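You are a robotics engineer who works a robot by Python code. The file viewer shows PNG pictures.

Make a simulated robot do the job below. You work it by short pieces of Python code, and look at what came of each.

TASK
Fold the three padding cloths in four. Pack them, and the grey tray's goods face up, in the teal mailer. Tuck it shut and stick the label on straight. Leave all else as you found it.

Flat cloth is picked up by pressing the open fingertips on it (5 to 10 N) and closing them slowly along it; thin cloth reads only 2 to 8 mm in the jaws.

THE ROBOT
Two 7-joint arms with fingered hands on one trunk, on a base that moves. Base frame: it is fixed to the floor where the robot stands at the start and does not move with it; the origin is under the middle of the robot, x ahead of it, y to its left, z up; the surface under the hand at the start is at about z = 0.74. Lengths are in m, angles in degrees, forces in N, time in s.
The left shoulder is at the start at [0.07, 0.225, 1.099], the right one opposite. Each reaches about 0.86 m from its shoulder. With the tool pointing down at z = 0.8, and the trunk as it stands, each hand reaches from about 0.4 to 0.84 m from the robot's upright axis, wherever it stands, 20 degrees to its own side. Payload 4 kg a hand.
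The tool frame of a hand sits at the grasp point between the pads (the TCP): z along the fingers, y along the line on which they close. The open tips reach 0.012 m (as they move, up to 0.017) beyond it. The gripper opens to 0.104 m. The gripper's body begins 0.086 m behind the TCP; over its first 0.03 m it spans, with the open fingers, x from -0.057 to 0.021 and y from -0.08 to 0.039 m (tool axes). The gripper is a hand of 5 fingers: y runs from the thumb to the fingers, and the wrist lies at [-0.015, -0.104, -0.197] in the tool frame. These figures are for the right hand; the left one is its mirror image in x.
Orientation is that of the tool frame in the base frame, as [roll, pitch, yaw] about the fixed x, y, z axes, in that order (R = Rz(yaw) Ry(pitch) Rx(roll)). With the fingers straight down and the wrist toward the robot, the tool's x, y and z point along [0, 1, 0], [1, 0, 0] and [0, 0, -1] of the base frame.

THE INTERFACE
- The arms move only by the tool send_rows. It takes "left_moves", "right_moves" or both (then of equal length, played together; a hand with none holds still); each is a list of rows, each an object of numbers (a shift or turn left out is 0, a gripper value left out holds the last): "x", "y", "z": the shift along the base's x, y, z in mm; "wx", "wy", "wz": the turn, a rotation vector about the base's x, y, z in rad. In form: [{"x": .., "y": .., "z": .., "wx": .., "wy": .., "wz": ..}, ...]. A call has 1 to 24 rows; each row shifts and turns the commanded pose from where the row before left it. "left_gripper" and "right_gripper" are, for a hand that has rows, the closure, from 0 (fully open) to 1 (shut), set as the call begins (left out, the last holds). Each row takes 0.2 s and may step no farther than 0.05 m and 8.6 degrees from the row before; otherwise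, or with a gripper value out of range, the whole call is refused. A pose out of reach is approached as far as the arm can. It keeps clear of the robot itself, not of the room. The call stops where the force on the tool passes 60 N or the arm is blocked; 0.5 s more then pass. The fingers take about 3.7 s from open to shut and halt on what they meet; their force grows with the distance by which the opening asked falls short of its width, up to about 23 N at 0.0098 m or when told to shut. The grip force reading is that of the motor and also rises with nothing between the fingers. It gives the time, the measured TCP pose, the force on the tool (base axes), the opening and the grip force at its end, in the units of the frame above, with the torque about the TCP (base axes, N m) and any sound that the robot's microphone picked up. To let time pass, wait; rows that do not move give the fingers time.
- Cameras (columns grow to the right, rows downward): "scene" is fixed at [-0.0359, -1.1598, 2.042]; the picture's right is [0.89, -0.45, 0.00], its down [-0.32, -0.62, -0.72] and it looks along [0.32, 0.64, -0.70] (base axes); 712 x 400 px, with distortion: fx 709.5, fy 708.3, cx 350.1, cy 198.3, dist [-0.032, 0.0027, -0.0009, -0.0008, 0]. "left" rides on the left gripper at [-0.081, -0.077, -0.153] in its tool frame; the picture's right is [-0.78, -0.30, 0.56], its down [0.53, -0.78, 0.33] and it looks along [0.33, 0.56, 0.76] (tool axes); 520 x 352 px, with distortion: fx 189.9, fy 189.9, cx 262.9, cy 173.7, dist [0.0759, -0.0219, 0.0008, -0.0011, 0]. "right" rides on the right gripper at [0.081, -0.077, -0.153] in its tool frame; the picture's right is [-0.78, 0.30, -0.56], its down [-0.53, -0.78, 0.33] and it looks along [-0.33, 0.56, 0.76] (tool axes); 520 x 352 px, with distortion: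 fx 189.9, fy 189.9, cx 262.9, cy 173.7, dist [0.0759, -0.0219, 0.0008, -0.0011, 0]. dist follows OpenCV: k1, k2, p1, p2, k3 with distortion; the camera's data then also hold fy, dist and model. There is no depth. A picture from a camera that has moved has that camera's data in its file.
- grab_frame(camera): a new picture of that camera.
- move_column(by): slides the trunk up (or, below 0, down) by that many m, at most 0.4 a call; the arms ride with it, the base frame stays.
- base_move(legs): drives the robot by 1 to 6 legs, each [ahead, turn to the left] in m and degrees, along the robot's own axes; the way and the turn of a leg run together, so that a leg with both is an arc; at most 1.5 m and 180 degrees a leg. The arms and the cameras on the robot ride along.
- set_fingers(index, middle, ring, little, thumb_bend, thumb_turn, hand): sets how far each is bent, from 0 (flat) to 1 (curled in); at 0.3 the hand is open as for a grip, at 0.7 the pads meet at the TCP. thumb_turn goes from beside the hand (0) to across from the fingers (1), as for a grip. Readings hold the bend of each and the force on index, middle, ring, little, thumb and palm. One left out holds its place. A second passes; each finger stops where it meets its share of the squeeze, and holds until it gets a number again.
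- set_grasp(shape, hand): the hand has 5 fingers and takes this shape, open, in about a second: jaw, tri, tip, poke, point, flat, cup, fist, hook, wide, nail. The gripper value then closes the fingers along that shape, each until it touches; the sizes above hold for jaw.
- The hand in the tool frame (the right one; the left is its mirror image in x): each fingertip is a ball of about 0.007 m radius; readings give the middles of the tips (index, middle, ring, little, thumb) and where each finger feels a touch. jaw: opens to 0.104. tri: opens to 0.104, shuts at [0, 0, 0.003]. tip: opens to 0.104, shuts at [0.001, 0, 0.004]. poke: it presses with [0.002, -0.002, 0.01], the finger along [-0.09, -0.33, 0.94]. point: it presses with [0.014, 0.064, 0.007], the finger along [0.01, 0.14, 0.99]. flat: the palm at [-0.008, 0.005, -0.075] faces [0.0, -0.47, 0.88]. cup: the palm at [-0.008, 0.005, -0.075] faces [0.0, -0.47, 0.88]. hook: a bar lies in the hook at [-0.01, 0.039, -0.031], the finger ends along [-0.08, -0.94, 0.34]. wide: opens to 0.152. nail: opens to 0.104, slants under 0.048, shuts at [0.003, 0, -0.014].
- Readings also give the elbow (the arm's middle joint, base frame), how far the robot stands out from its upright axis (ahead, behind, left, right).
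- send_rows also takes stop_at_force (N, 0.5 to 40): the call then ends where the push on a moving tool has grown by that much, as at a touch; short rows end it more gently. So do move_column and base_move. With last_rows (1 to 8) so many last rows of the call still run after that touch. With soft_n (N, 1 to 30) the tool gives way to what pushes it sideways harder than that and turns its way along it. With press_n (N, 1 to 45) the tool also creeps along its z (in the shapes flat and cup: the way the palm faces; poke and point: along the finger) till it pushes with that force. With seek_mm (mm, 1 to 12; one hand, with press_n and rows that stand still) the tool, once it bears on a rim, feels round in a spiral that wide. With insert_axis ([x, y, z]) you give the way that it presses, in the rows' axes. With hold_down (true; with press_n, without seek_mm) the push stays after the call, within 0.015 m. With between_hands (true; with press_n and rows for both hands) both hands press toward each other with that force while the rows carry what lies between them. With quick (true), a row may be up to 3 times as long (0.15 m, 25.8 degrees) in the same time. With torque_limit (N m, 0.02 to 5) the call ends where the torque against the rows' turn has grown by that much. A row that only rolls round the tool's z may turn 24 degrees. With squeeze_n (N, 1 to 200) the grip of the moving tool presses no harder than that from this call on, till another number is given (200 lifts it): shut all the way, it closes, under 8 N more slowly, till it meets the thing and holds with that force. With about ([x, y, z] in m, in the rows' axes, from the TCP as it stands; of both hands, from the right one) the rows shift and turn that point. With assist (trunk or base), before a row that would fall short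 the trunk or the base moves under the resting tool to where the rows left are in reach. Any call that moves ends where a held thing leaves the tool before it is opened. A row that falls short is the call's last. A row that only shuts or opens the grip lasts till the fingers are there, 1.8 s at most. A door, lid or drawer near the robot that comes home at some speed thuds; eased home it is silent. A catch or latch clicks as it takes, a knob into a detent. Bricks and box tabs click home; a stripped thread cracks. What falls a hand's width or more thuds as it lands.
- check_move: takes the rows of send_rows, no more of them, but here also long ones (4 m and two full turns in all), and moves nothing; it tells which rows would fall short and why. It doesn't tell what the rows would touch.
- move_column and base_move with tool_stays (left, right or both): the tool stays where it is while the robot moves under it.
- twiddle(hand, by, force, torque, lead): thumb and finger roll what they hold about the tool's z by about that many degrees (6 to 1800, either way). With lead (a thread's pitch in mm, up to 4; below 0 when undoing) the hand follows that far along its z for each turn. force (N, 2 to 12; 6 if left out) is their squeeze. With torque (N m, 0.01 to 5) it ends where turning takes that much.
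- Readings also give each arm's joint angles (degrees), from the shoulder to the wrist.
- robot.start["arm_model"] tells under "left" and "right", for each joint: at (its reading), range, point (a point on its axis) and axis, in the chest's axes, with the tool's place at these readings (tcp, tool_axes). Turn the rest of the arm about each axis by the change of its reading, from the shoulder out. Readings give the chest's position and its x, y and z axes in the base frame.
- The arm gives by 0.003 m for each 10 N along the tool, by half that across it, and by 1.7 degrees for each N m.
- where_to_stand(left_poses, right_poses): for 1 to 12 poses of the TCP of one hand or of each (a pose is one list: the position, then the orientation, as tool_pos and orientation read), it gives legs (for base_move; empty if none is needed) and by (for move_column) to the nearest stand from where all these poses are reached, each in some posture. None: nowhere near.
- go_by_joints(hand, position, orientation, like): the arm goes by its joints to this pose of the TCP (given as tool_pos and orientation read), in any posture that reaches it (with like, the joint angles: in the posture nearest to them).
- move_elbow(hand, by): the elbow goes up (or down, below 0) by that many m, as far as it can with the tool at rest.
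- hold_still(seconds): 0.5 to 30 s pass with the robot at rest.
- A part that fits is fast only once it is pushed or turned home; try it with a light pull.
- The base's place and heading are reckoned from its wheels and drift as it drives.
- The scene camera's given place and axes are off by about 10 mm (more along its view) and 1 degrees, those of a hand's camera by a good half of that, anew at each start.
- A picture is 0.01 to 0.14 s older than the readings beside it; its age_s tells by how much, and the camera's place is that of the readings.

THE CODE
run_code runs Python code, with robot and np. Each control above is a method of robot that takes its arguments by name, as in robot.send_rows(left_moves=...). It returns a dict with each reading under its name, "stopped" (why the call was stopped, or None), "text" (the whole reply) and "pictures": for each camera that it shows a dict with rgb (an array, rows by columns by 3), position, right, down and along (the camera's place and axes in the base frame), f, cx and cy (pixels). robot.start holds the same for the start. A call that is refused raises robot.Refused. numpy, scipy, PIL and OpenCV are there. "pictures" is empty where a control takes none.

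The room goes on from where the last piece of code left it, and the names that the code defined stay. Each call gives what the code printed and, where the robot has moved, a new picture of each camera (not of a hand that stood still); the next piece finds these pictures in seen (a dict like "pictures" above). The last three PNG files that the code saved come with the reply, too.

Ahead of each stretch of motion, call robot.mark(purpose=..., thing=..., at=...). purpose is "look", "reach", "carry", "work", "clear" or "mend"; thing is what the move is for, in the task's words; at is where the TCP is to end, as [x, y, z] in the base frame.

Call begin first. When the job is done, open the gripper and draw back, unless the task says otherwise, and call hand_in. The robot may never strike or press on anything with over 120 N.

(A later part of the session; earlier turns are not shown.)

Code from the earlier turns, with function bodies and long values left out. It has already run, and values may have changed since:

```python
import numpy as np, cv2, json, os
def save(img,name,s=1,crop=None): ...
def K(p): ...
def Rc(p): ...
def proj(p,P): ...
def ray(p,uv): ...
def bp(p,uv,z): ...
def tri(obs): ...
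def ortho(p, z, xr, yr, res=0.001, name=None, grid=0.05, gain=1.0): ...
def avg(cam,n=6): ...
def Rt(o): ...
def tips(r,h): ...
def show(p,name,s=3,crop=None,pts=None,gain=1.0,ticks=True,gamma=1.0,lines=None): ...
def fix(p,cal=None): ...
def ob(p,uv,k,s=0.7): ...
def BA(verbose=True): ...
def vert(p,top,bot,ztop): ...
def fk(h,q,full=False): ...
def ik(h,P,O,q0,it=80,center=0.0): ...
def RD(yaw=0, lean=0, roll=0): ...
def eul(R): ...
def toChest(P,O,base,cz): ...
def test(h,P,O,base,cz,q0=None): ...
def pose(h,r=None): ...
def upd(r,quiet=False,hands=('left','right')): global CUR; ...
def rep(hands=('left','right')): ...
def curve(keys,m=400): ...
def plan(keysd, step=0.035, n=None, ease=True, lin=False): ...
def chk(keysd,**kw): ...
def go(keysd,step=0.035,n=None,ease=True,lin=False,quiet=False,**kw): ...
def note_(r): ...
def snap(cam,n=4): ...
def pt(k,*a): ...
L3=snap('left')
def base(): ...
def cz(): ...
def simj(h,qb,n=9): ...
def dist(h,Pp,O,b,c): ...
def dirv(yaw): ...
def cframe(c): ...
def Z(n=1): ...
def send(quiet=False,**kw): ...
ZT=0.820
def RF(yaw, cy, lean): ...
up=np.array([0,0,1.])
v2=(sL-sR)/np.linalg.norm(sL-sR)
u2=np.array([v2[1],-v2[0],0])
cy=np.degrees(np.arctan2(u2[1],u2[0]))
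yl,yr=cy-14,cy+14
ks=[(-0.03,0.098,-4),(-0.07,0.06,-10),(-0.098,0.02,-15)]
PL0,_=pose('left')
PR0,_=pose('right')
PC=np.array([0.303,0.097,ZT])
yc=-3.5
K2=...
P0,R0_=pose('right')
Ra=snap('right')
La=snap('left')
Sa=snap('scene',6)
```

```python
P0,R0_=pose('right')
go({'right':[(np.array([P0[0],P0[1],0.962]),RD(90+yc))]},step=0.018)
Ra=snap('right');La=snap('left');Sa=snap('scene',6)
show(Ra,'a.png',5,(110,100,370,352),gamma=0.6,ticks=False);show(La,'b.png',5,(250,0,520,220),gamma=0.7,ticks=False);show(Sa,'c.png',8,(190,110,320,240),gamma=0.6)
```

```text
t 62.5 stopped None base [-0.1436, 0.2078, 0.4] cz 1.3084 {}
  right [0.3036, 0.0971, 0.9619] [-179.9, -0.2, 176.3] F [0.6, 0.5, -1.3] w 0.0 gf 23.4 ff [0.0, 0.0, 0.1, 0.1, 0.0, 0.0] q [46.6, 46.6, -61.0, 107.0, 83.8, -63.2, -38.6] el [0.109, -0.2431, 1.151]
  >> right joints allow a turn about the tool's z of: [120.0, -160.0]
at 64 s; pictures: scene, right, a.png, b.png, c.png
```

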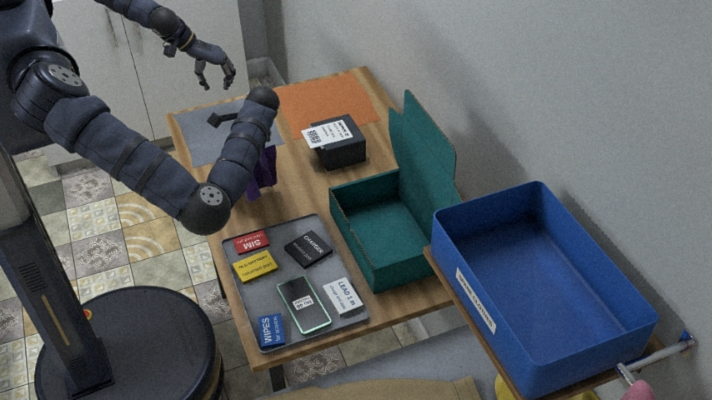

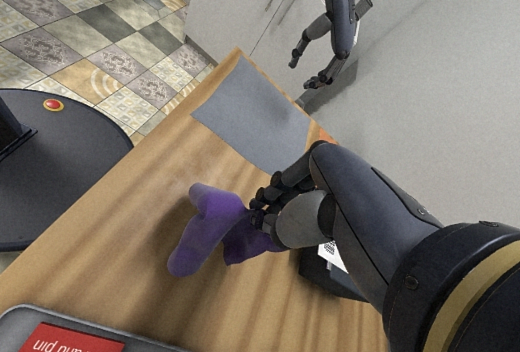

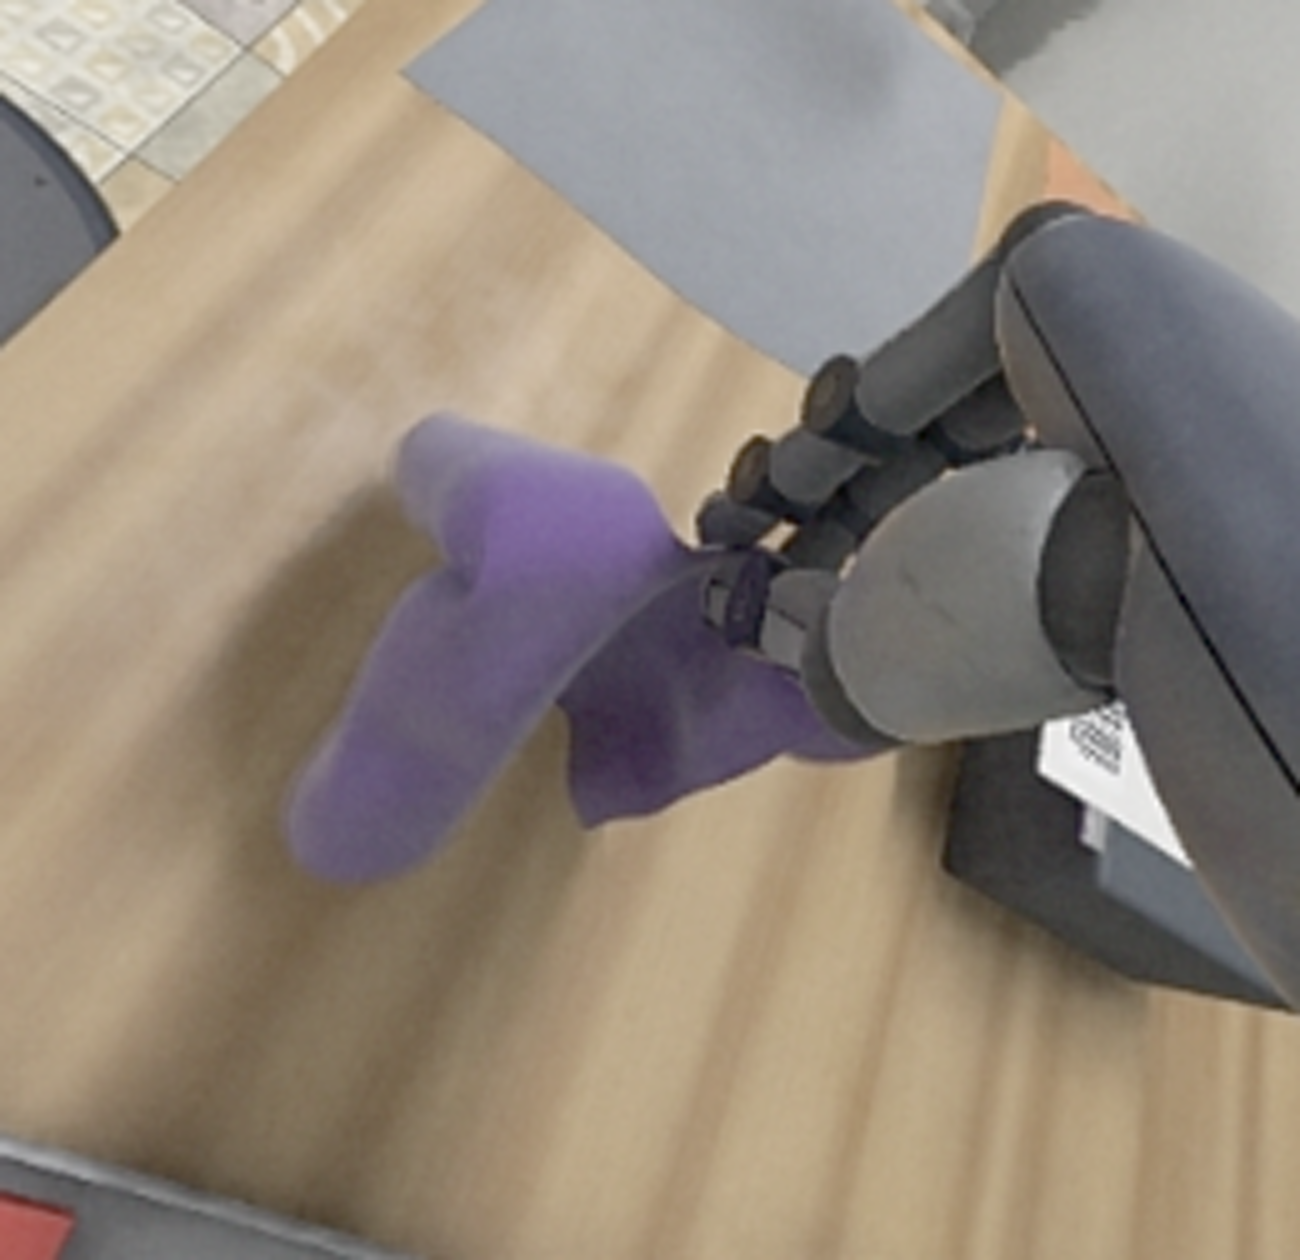

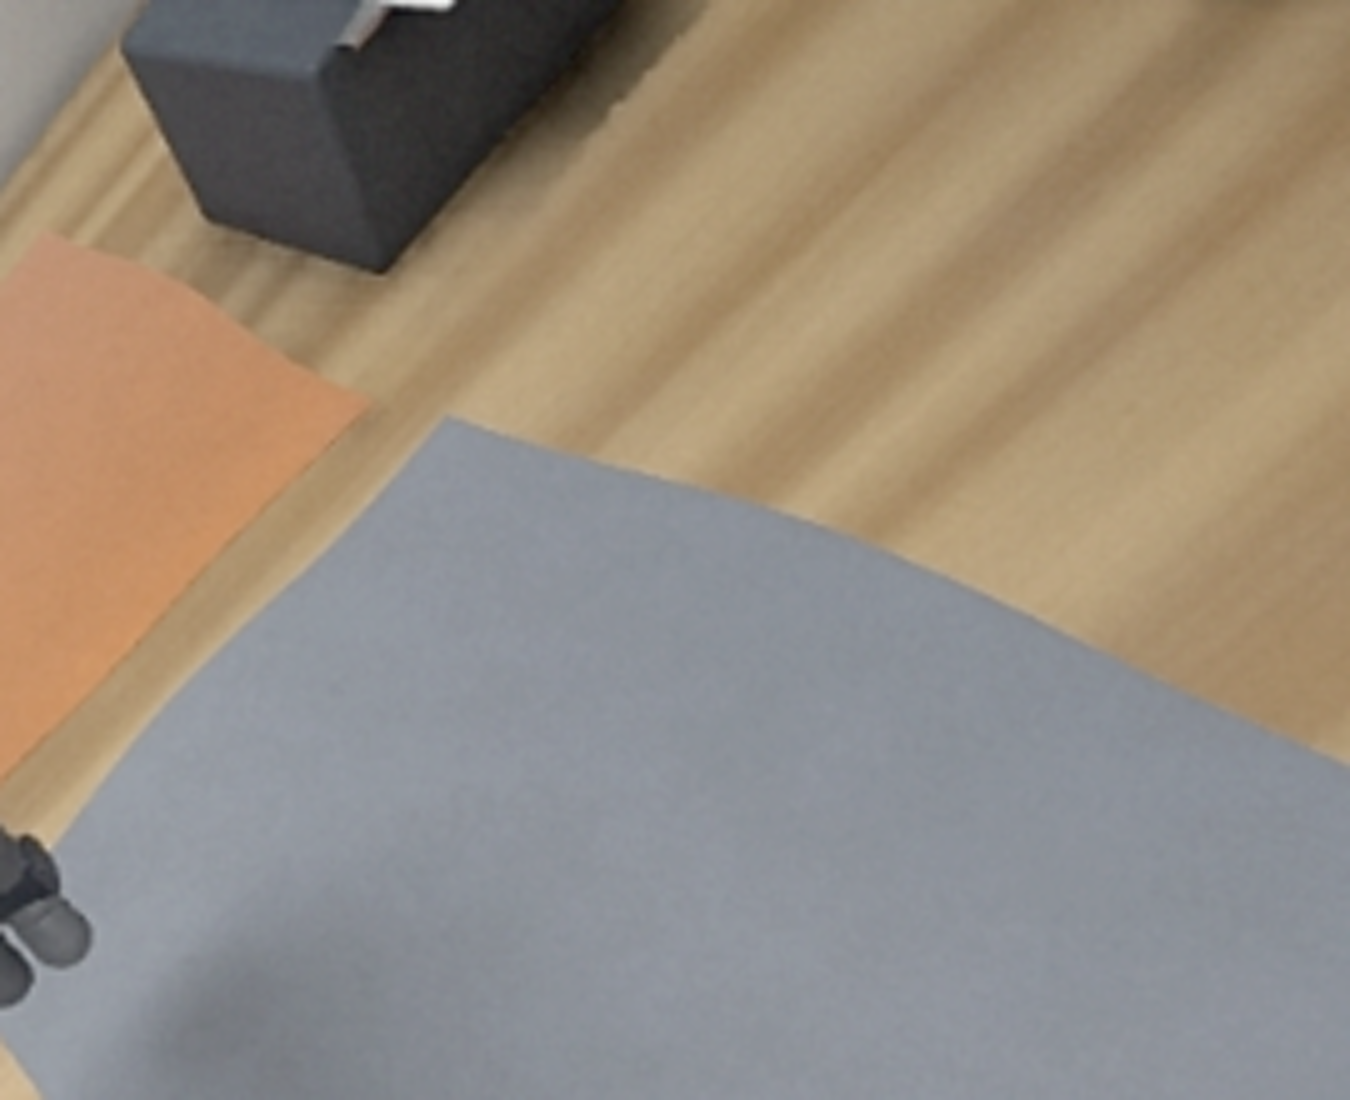

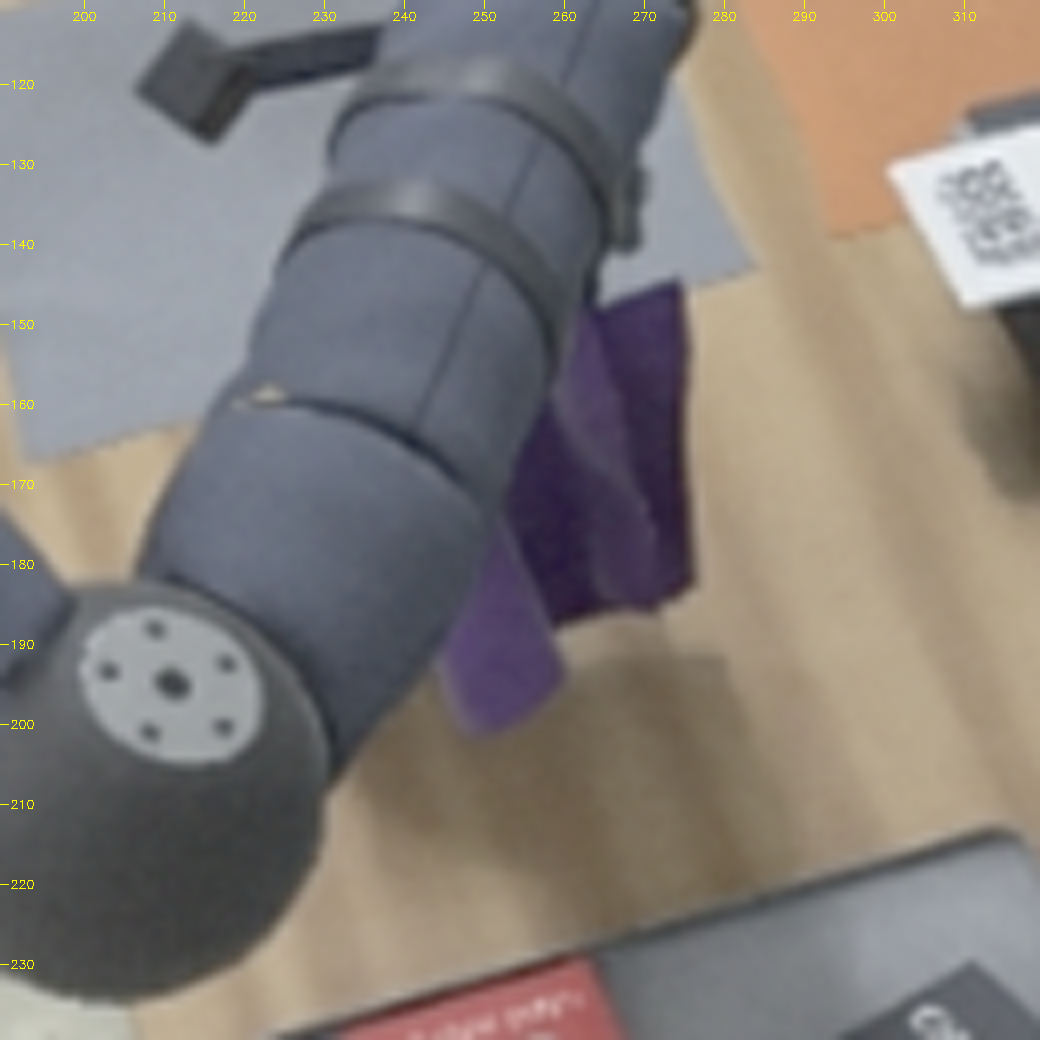

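```python
print(tri([(fix(Ra),(178,274)),(fix(Sa),(250,201))]),tri([(fix(Ra),(227,265)),(fix(Sa),(271,186))]))
P0,_=pose('right'); d=dirv(90+yc); Y=90+yc
B=np.array([P0[0],P0[1],ZT])-d*0.045
ks=[(0.0,0.146,0),(0.03,0.118,3),(0.07,0.085,8),(0.105,0.05,13),(0.128,0.024,16)]
go({'right':[(B+d*a+up*b,RD(Y,l)) for a,b,l in ks]},step=0.018)
Ra=snap('right');La=snap('left');Sa=snap('scene',6)
show(Ra,'a.png',5,(60,100,330,352),gamma=0.6,ticks=False);show(La,'b.png',5,(250,0,520,220),gamma=0.7,ticks=False);show(Sa,'c.png',8,(190,110,320,240),gamma=0.6)
```

```text
(array([0.26768003, 0.02627288, 0.86747537]), [0.0061, 0.0061]) (array([0.32524647, 0.04994012, 0.86828392]), [0.0004, 0.0004])
t 67.0 stopped None base [-0.1436, 0.2078, 0.4] cz 1.3081 {}
  right [0.3092, 0.1803, 0.8433] [-164.2, 0.2, 176.7] F [1.3, 0.2, -0.4] w 0.0 gf 23.1 ff [0.0, 0.0, 0.0, 0.0, 0.1, 0.1] q [47.3, 23.7, -74.8, 88.3, 61.2, -65.8, -27.8] el [0.159, -0.13, 1.102]
  >> right joints allow a turn about the tool's z of: [130.0, -130.0]
at 67 s; pictures: scene, right, a.png, b.png, c.png
```

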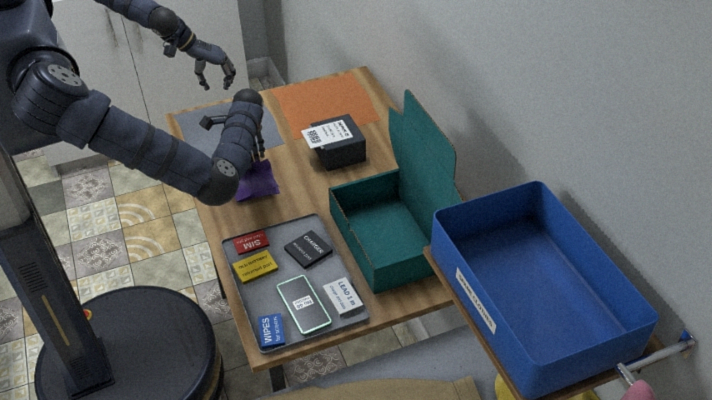

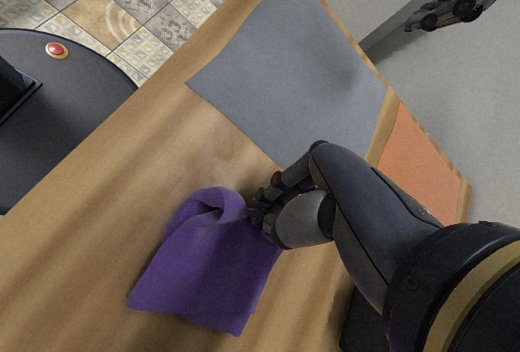

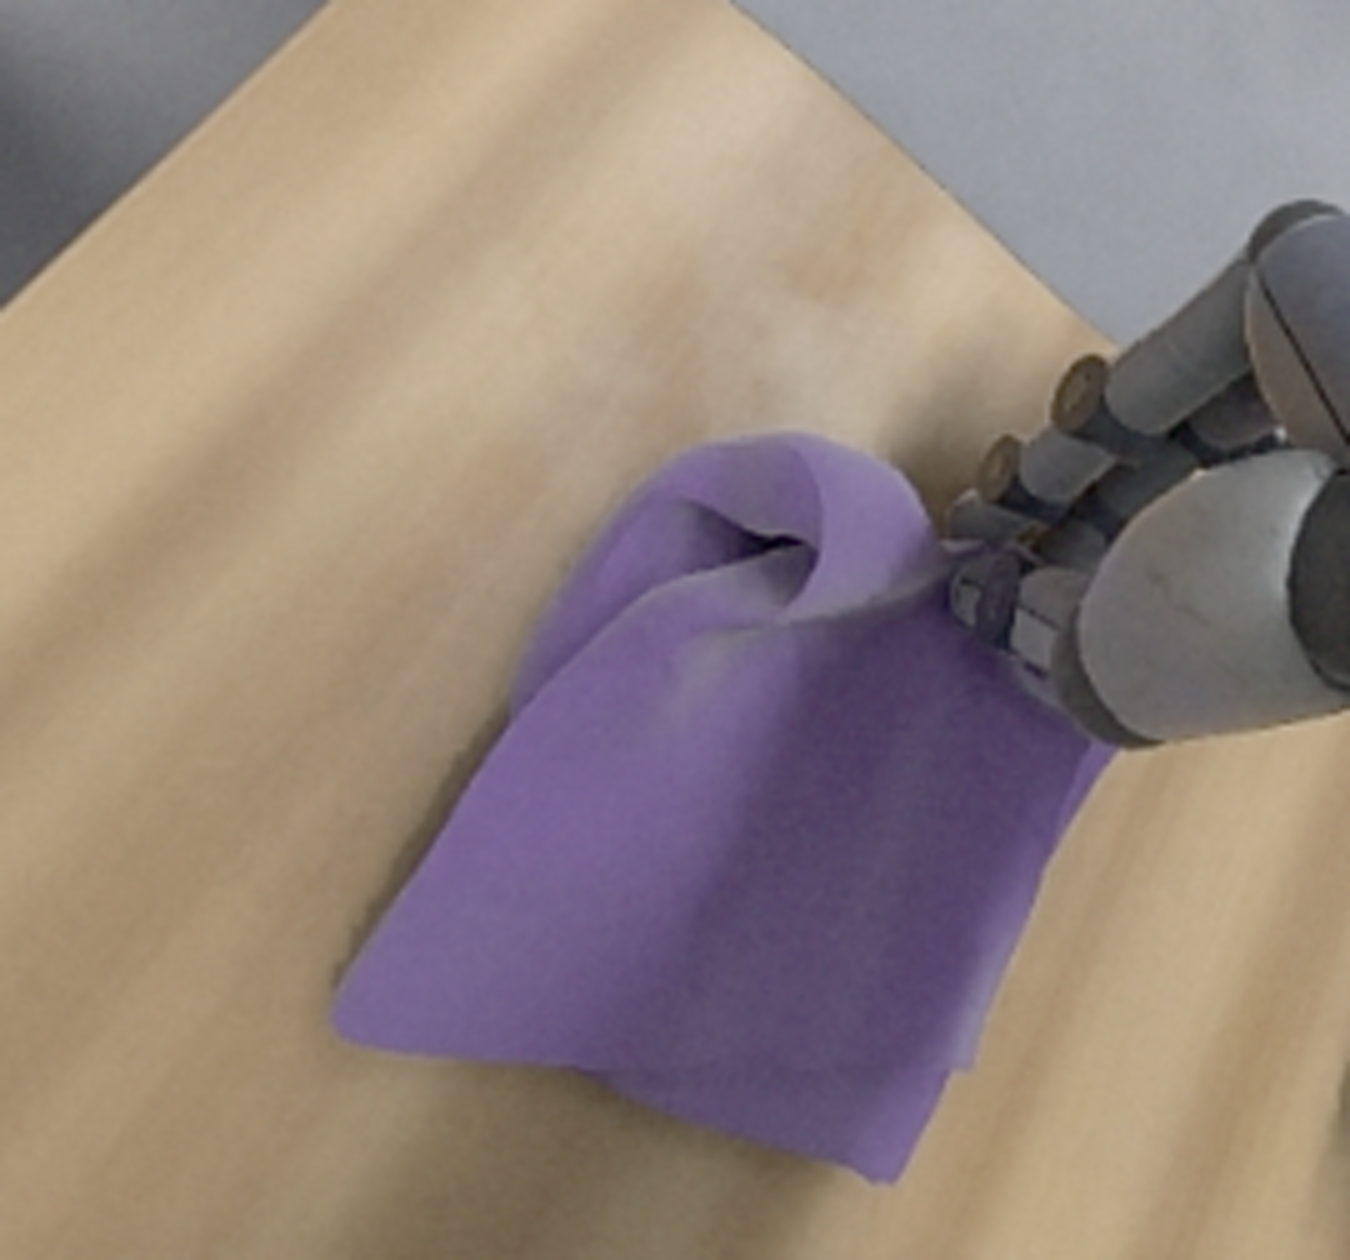

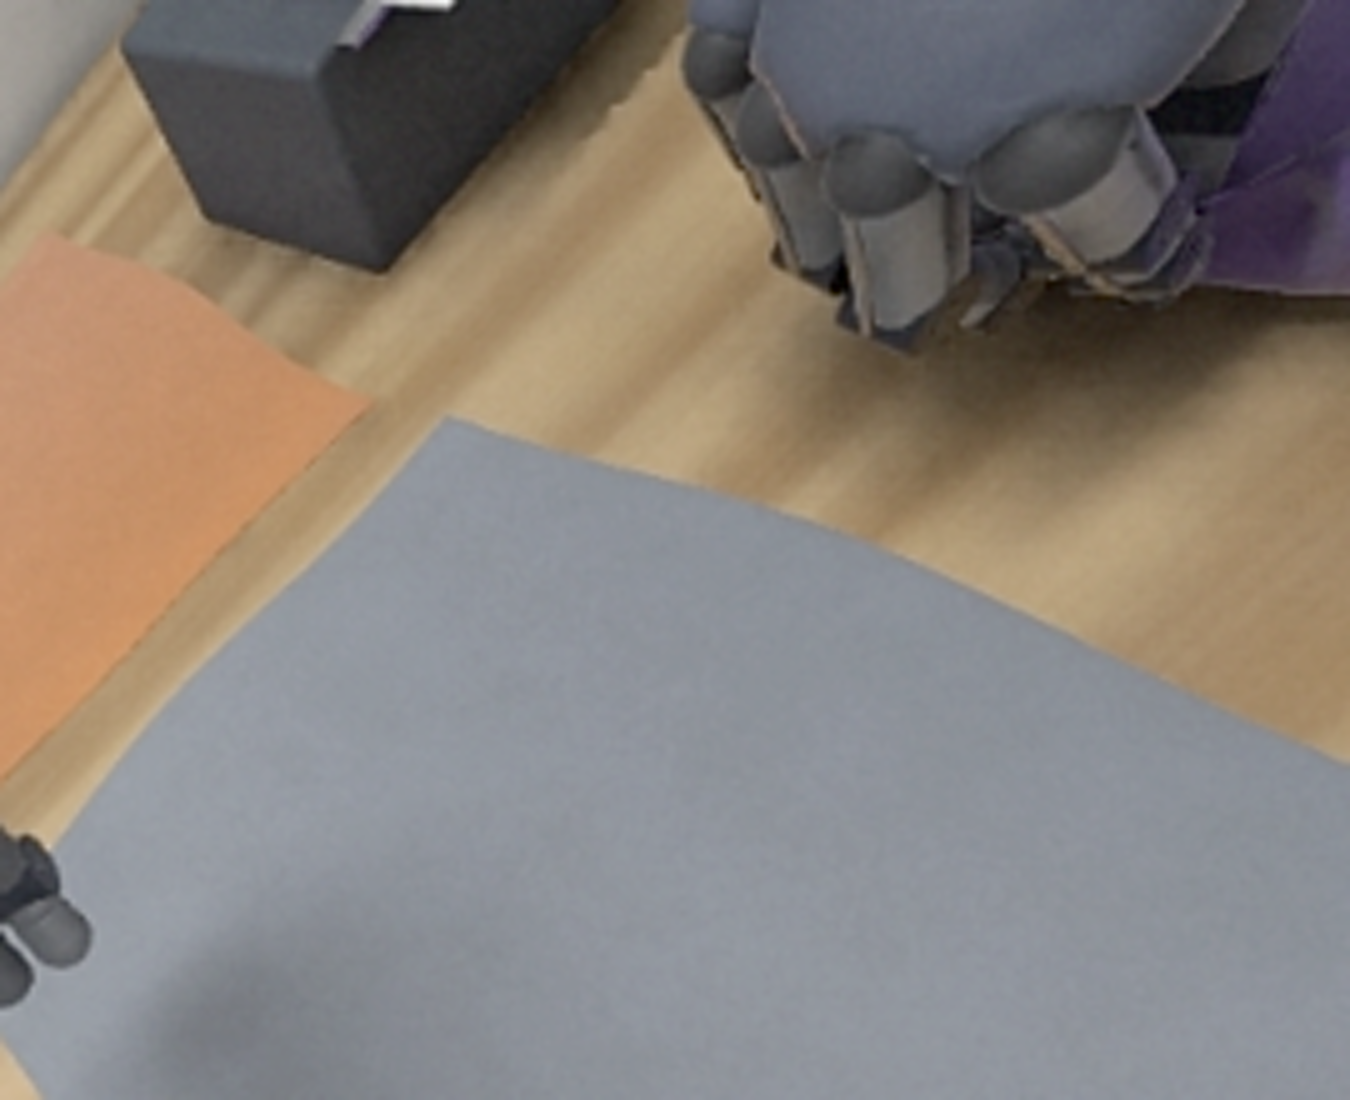

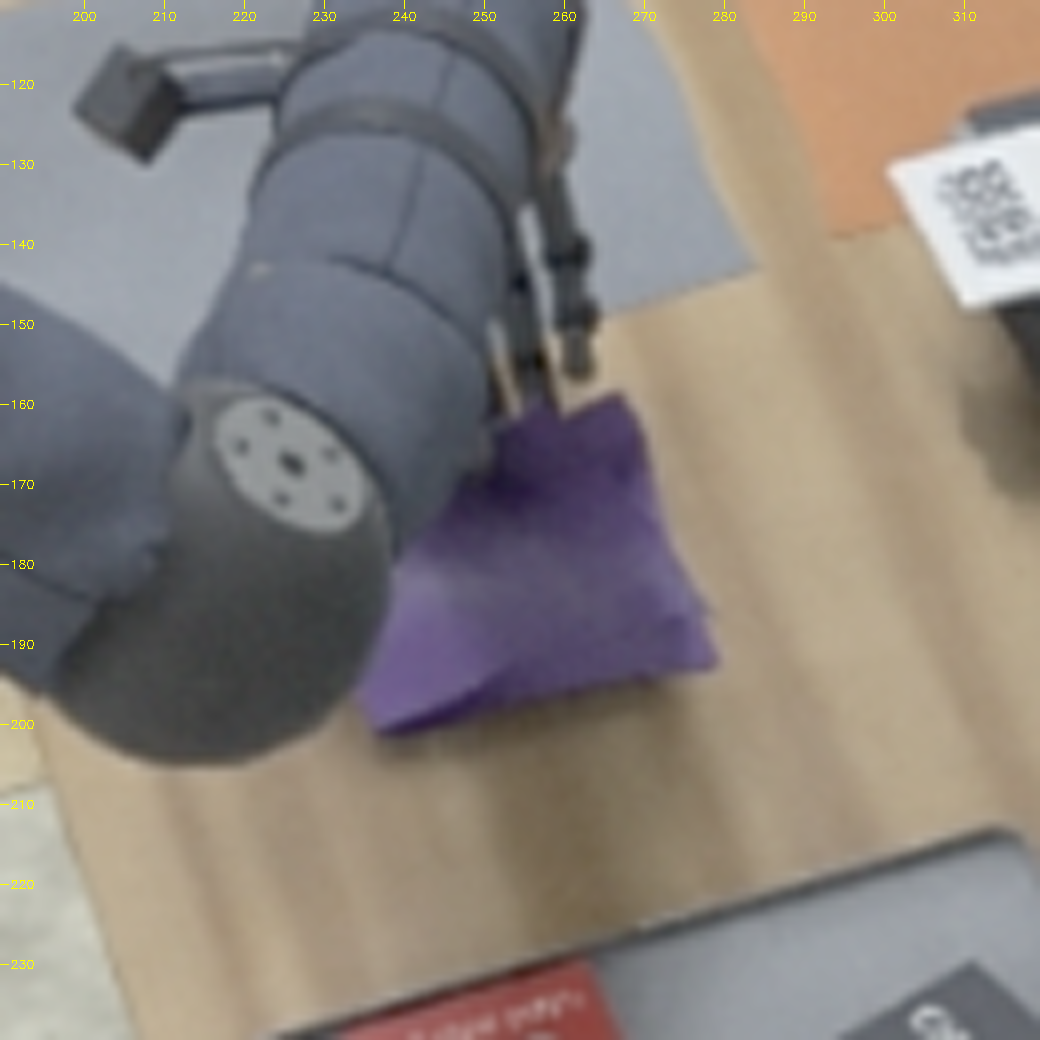

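```python
robot.mark(purpose='clear',thing='purple padding cloth',at=[0.31,0.2,0.92])
send(True,right_moves=Z(4),right_gripper=0.66)
P0,_=pose('right')
go({'right':[(P0+up*0.03+d*0.006,RD(Y,15)),(P0+up*0.085+d*0.02,RD(70,5))]},step=0.025)
Ra=snap('right');Sa=snap('scene',6)
show(Ra,'a.png',5,(100,130,360,352),gamma=0.6,ticks=False);show(Sa,'b.png',8,(190,110,320,240),gamma=0.6)
ortho(fix(Ra),ZT+.01,(0.18,0.43),(-0.0,0.28),0.0003,'c.png',gain=1.5)
```

```text
t 70.5 stopped None base [-0.1436, 0.2078, 0.4] cz 1.3081 {}
  right [0.3095, 0.2, 0.9286] [-174.9, 0.2, 159.9] F [-0.6, 0.3, 0.1] w 0.0349 gf 0.1 ff [0.1, 0.0, 0.0, 0.0, 0.0, 0.0] q [46.0, 29.1, -66.5, 104.1, 55.8, -65.5, -5.4] el [0.148, -0.159, 1.107]
  >> right joints allow a turn about the tool's z of: [100.0, -170.0]
at 70 s; pictures: scene, right, a.png, b.png, c.png
```

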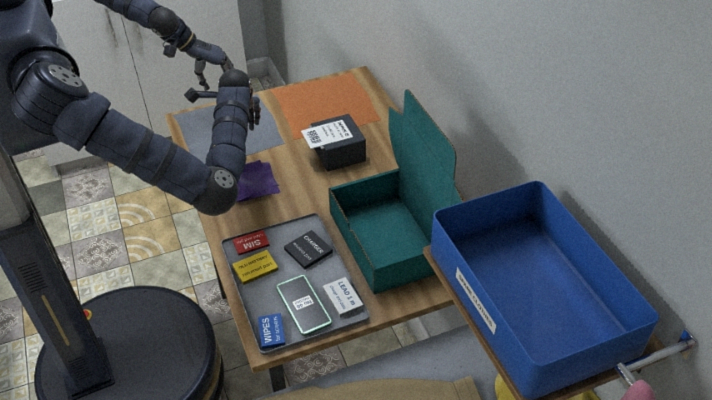

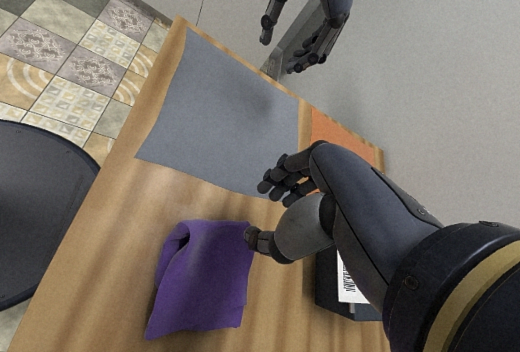

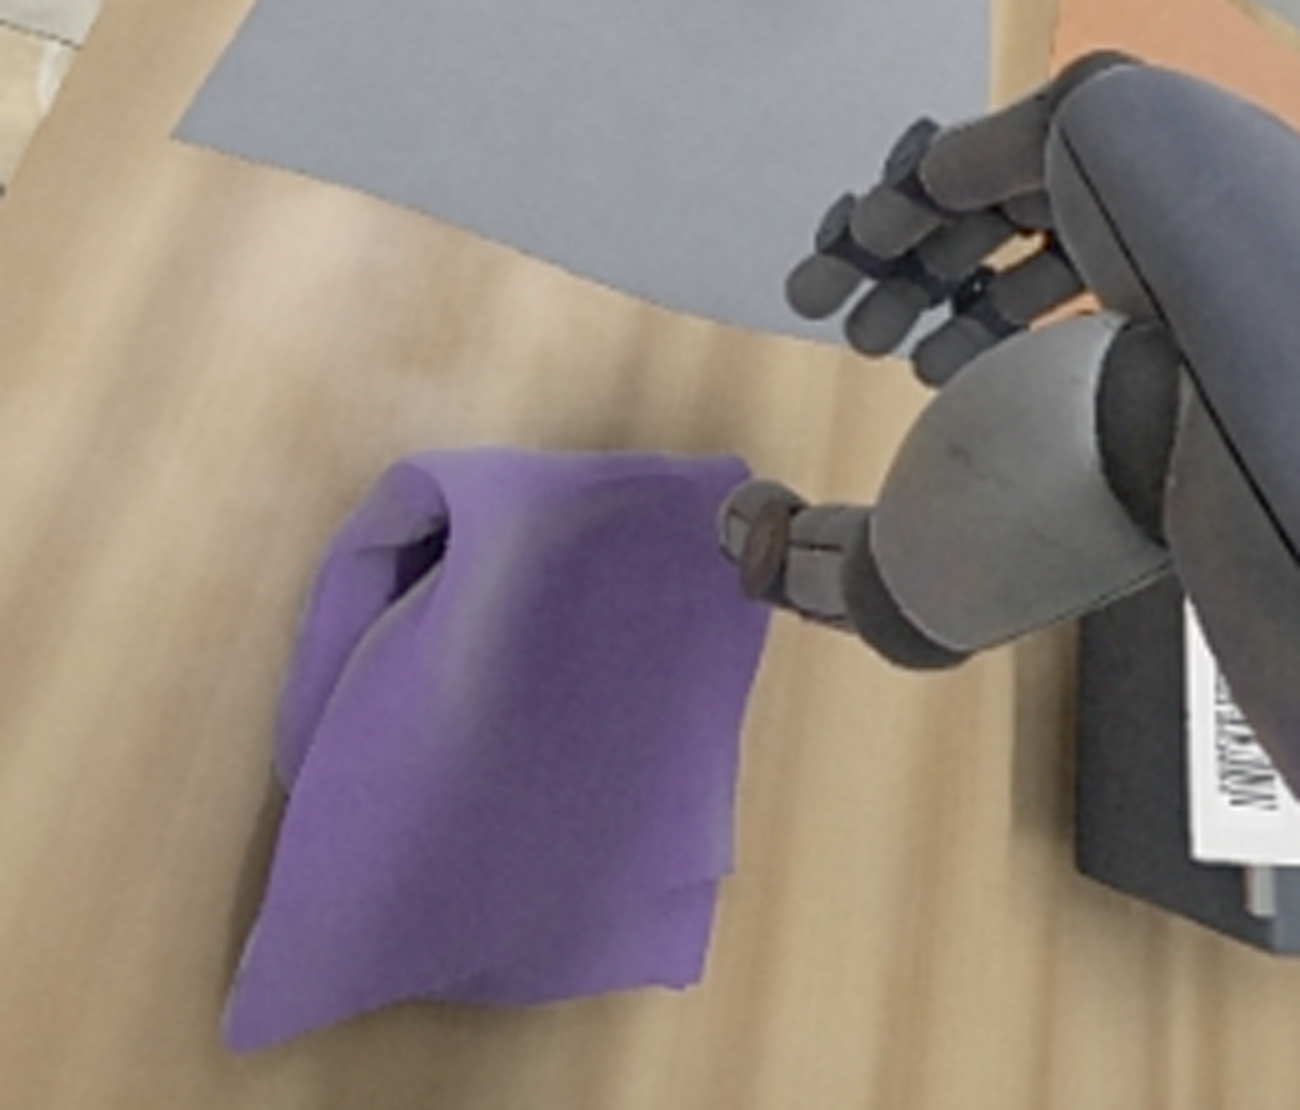

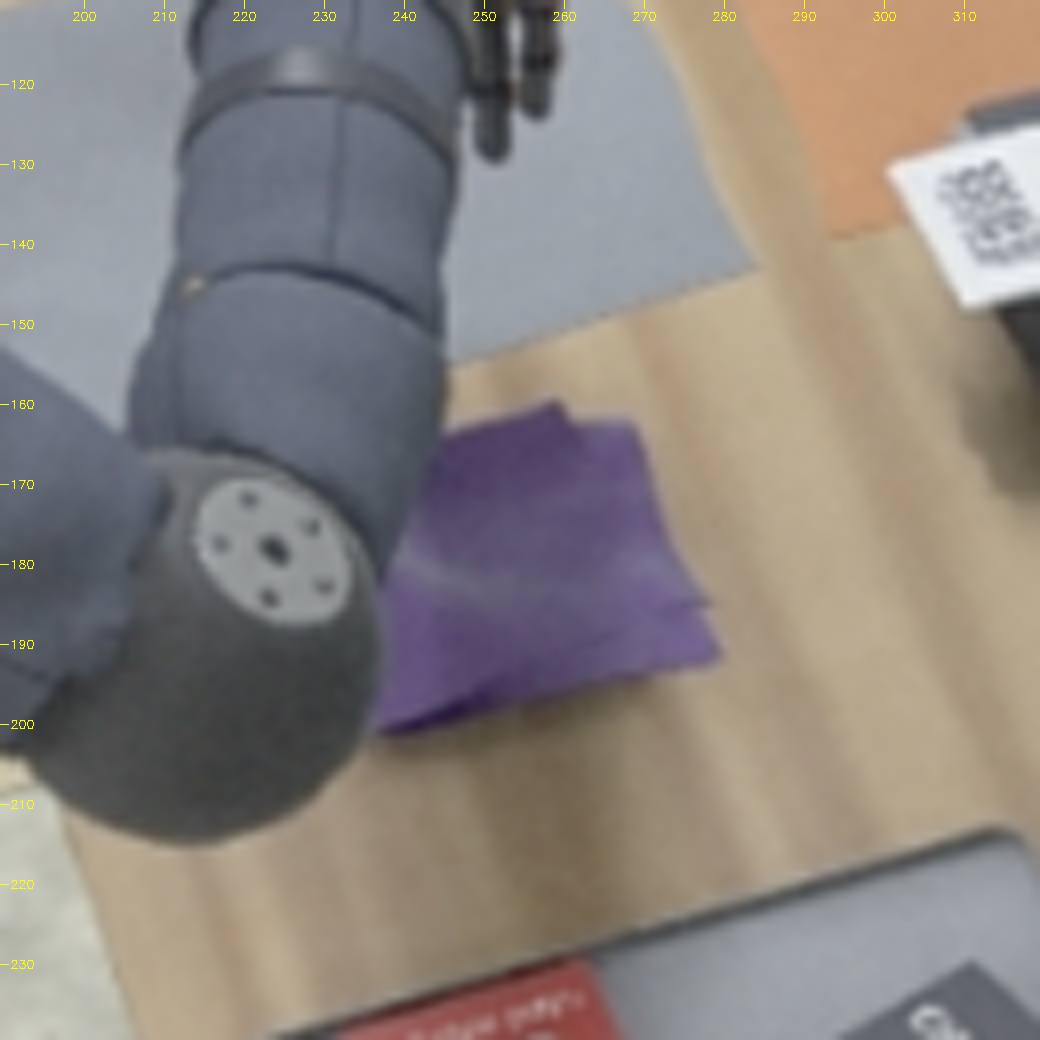

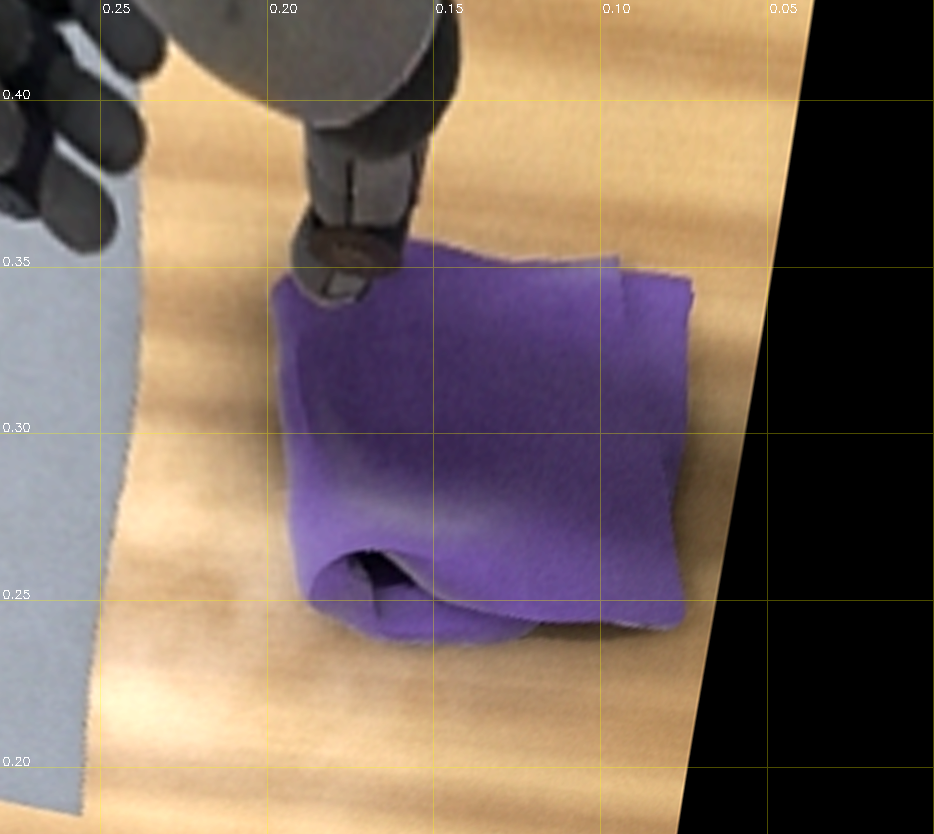

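```python
ortho(fix(L3),ZT+.001,(0.15,0.5),(0.2,0.55),0.0004,'a.png',gain=1.2,grid=0.025)
ortho(fix(Ra),ZT+.001,(0.15,0.5),(0.2,0.55),0.0004,'b.png',gain=1.2,grid=0.025)
```

```text
at 70 s; pictures: a.png, b.png
```

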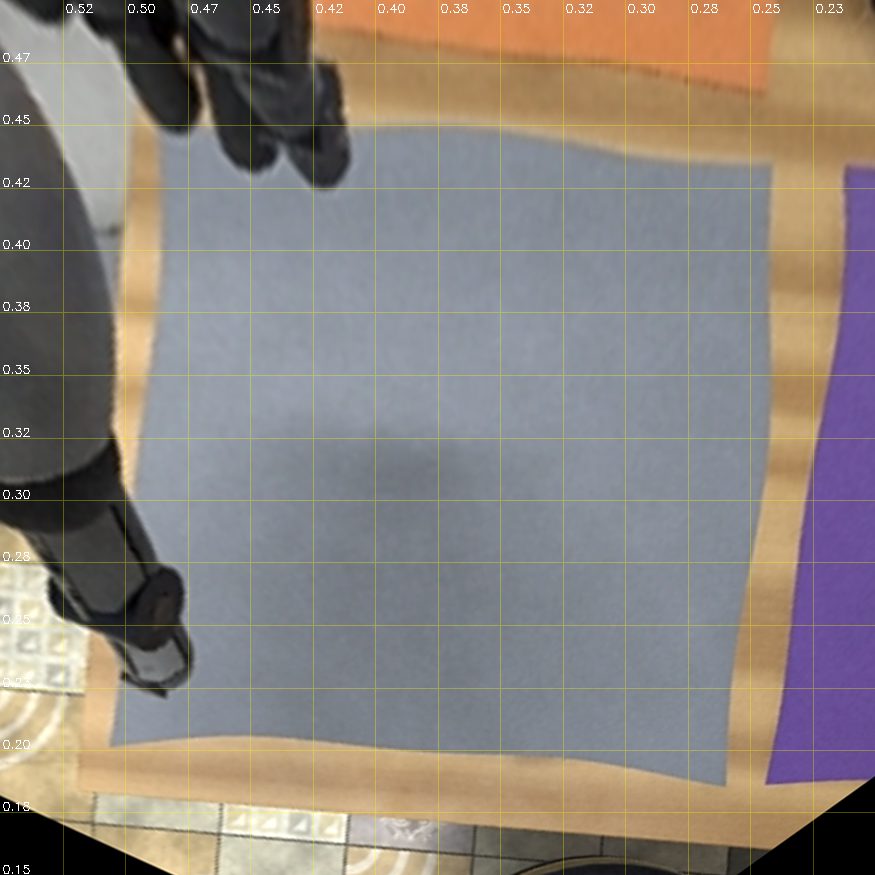

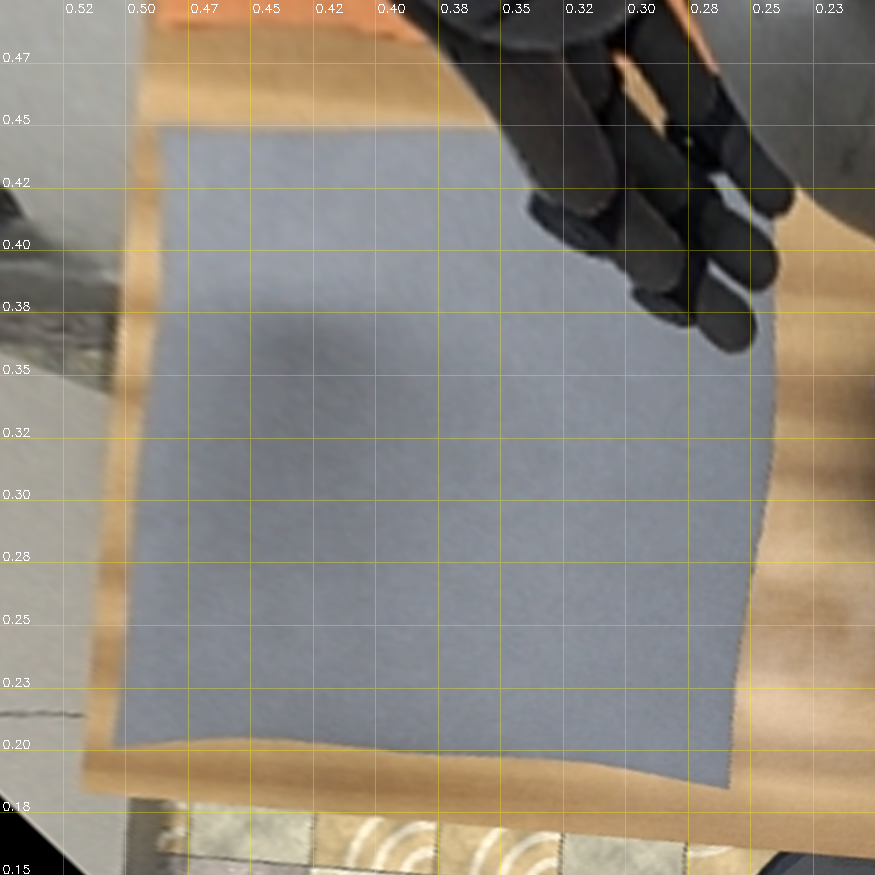

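```python
PL=np.array([0.327,0.466,ZT]);PR=np.array([0.314,0.272,ZT]);cy=-3.8;yl,yr=cy-12,cy+12;u2=dirv(cy)
K3={'left':[(PL+[0,-0.008,0.07],RD(yl)),(PL+up*0.015,RD(yl))],'right':[(PR+[0,-0.012,0.075],RD(yr+8)),(PR+up*0.015,RD(yr))]}
robot.mark(purpose='reach',thing='grey padding cloth',at=[*PR[:2],0.832])
go(K3,step=0.03,quiet=True,left_gripper=0.64,right_gripper=0.64)
robot.mark(purpose='work',thing='grey padding cloth',at=[0.39,0.267,0.84])
send(left_moves=Z(3),right_moves=Z(3),press_n=7)
send(left_moves=Z(8),right_moves=Z(8),press_n=7,left_gripper=1.0,right_gripper=1.0)
ks=[(0,0.04),(-0.015,0.10),(-0.05,0.146)]
go({'left':[(PL+u2*a+up*b,RD(yl)) for a,b in ks],'right':[(PR+u2*a+up*b,RD(yr)) for a,b in ks]},step=0.02)
Ra=snap('right');La=snap('left');Sa=snap('scene',6)
show(Ra,'a.png',4,(0,0,340,320),gamma=0.7,ticks=False);show(La,'b.png',4,(180,0,520,320),gamma=0.7,ticks=False);show(Sa,'c.png',8,(160,60,290,190),gamma=0.7)
```

```text
t 75.2 stopped None base [-0.1436, 0.2078, 0.3] cz 1.3082 {}
  left [0.328, 0.4655, 0.8319] [180.0, 0.1, 74.5] F [1.4, 0.8, 7.7] w 0.0378 gf 0.0 ff [0.0, 0.1, 0.0, 0.0, 1.3, 0.0] q [37.3, 59.6, -76.5, 104.8, 22.8, -38.6, 54.4] el [0.038, 0.709, 1.165]
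  right [0.3146, 0.2724, 0.8323] [179.8, -0.2, 98.6] F [0.0, -1.6, 6.9] w 0.0384 gf 0.1 ff [0.0, 0.1, 0.0, 0.0, 0.0, 0.1] q [27.8, 7.9, -67.9, 91.3, -3.5, -75.9, 62.0] el [0.088, -0.042, 1.02]
  >> left_mean force: [1.75, 0.34, 3.66] | left_touch: [-, -, -, -, [-0.0022, -0.0313, 0.0119]] | right_mean force: [-0.07, -0.98, 3.77] | left joints allow a turn about the tool's z of: [20.0, -140.0] | right joints allow a turn about the tool's z of: [40.0, -160.0]
t 78.8 stopped None base [-0.1436, 0.2078, 0.4] cz 1.3081 {}
  left [0.328, 0.464, 0.8325] [179.9, 0.3, 74.5] F [1.2, -0.5, 7.1] w 0.0 gf 22.8 ff [0.1, 0.0, 0.0, 0.1, 0.8, 0.0] q [37.2, 59.5, -76.4, 104.9, 22.8, -38.5, 54.5] el [0.038, 0.709, 1.164]
  right [0.3141, 0.2742, 0.8324] [179.8, -0.3, 98.6] F [0.4, 1.7, 6.9] w 0.0 gf 23.0 ff [0.1, 0.0, 0.0, 0.0, 0.1, 0.0] q [27.8, 7.7, -67.9, 91.2, -3.6, -75.8, 62.1] el [0.088, -0.041, 1.02]
  >> left_mean force: [1.34, -0.69, 6.25] | left_touch: [-, -, -, -, [-0.0027, -0.0117, 0.0127]] | right_mean force: [0.1, 1.66, 6.51] | left joints allow a turn about the tool's z of: [20.0, -140.0] | right joints allow a turn about the tool's z of: [30.0, -160.0]
t 81.0 stopped None base [-0.1436, 0.2078, 0.4] cz 1.3084 {}
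  left [0.2764, 0.469, 0.9612] [-180.0, 0.2, 73.9] F [0.9, -6.0, -1.8] w 0.0 gf 22.4 ff [0.0, 0.0, 0.0, 0.0, 0.1, 0.0] q [43.3, 75.6, -72.0, 130.1, 33.8, -50.2, 53.4] el [-0.004, 0.749, 1.24]
  right [0.2644, 0.2754, 0.9612] [180.0, -0.1, 98.1] F [0.7, 5.4, -0.9] w 0.0 gf 22.9 ff [0.0, 0.0, 0.0, 0.0, 0.0, 0.0] q [30.7, 5.8, -65.8, 114.0, -1.2, -101.8, 59.4] el [0.103, -0.0311, 1.029]
  >> left joints allow a turn about the tool's z of: [220.0, -110.0] | right joints allow a turn about the tool's z of: [20.0, -250.0]
at 82 s; pictures: scene, right, left, a.png, b.png, c.png
```

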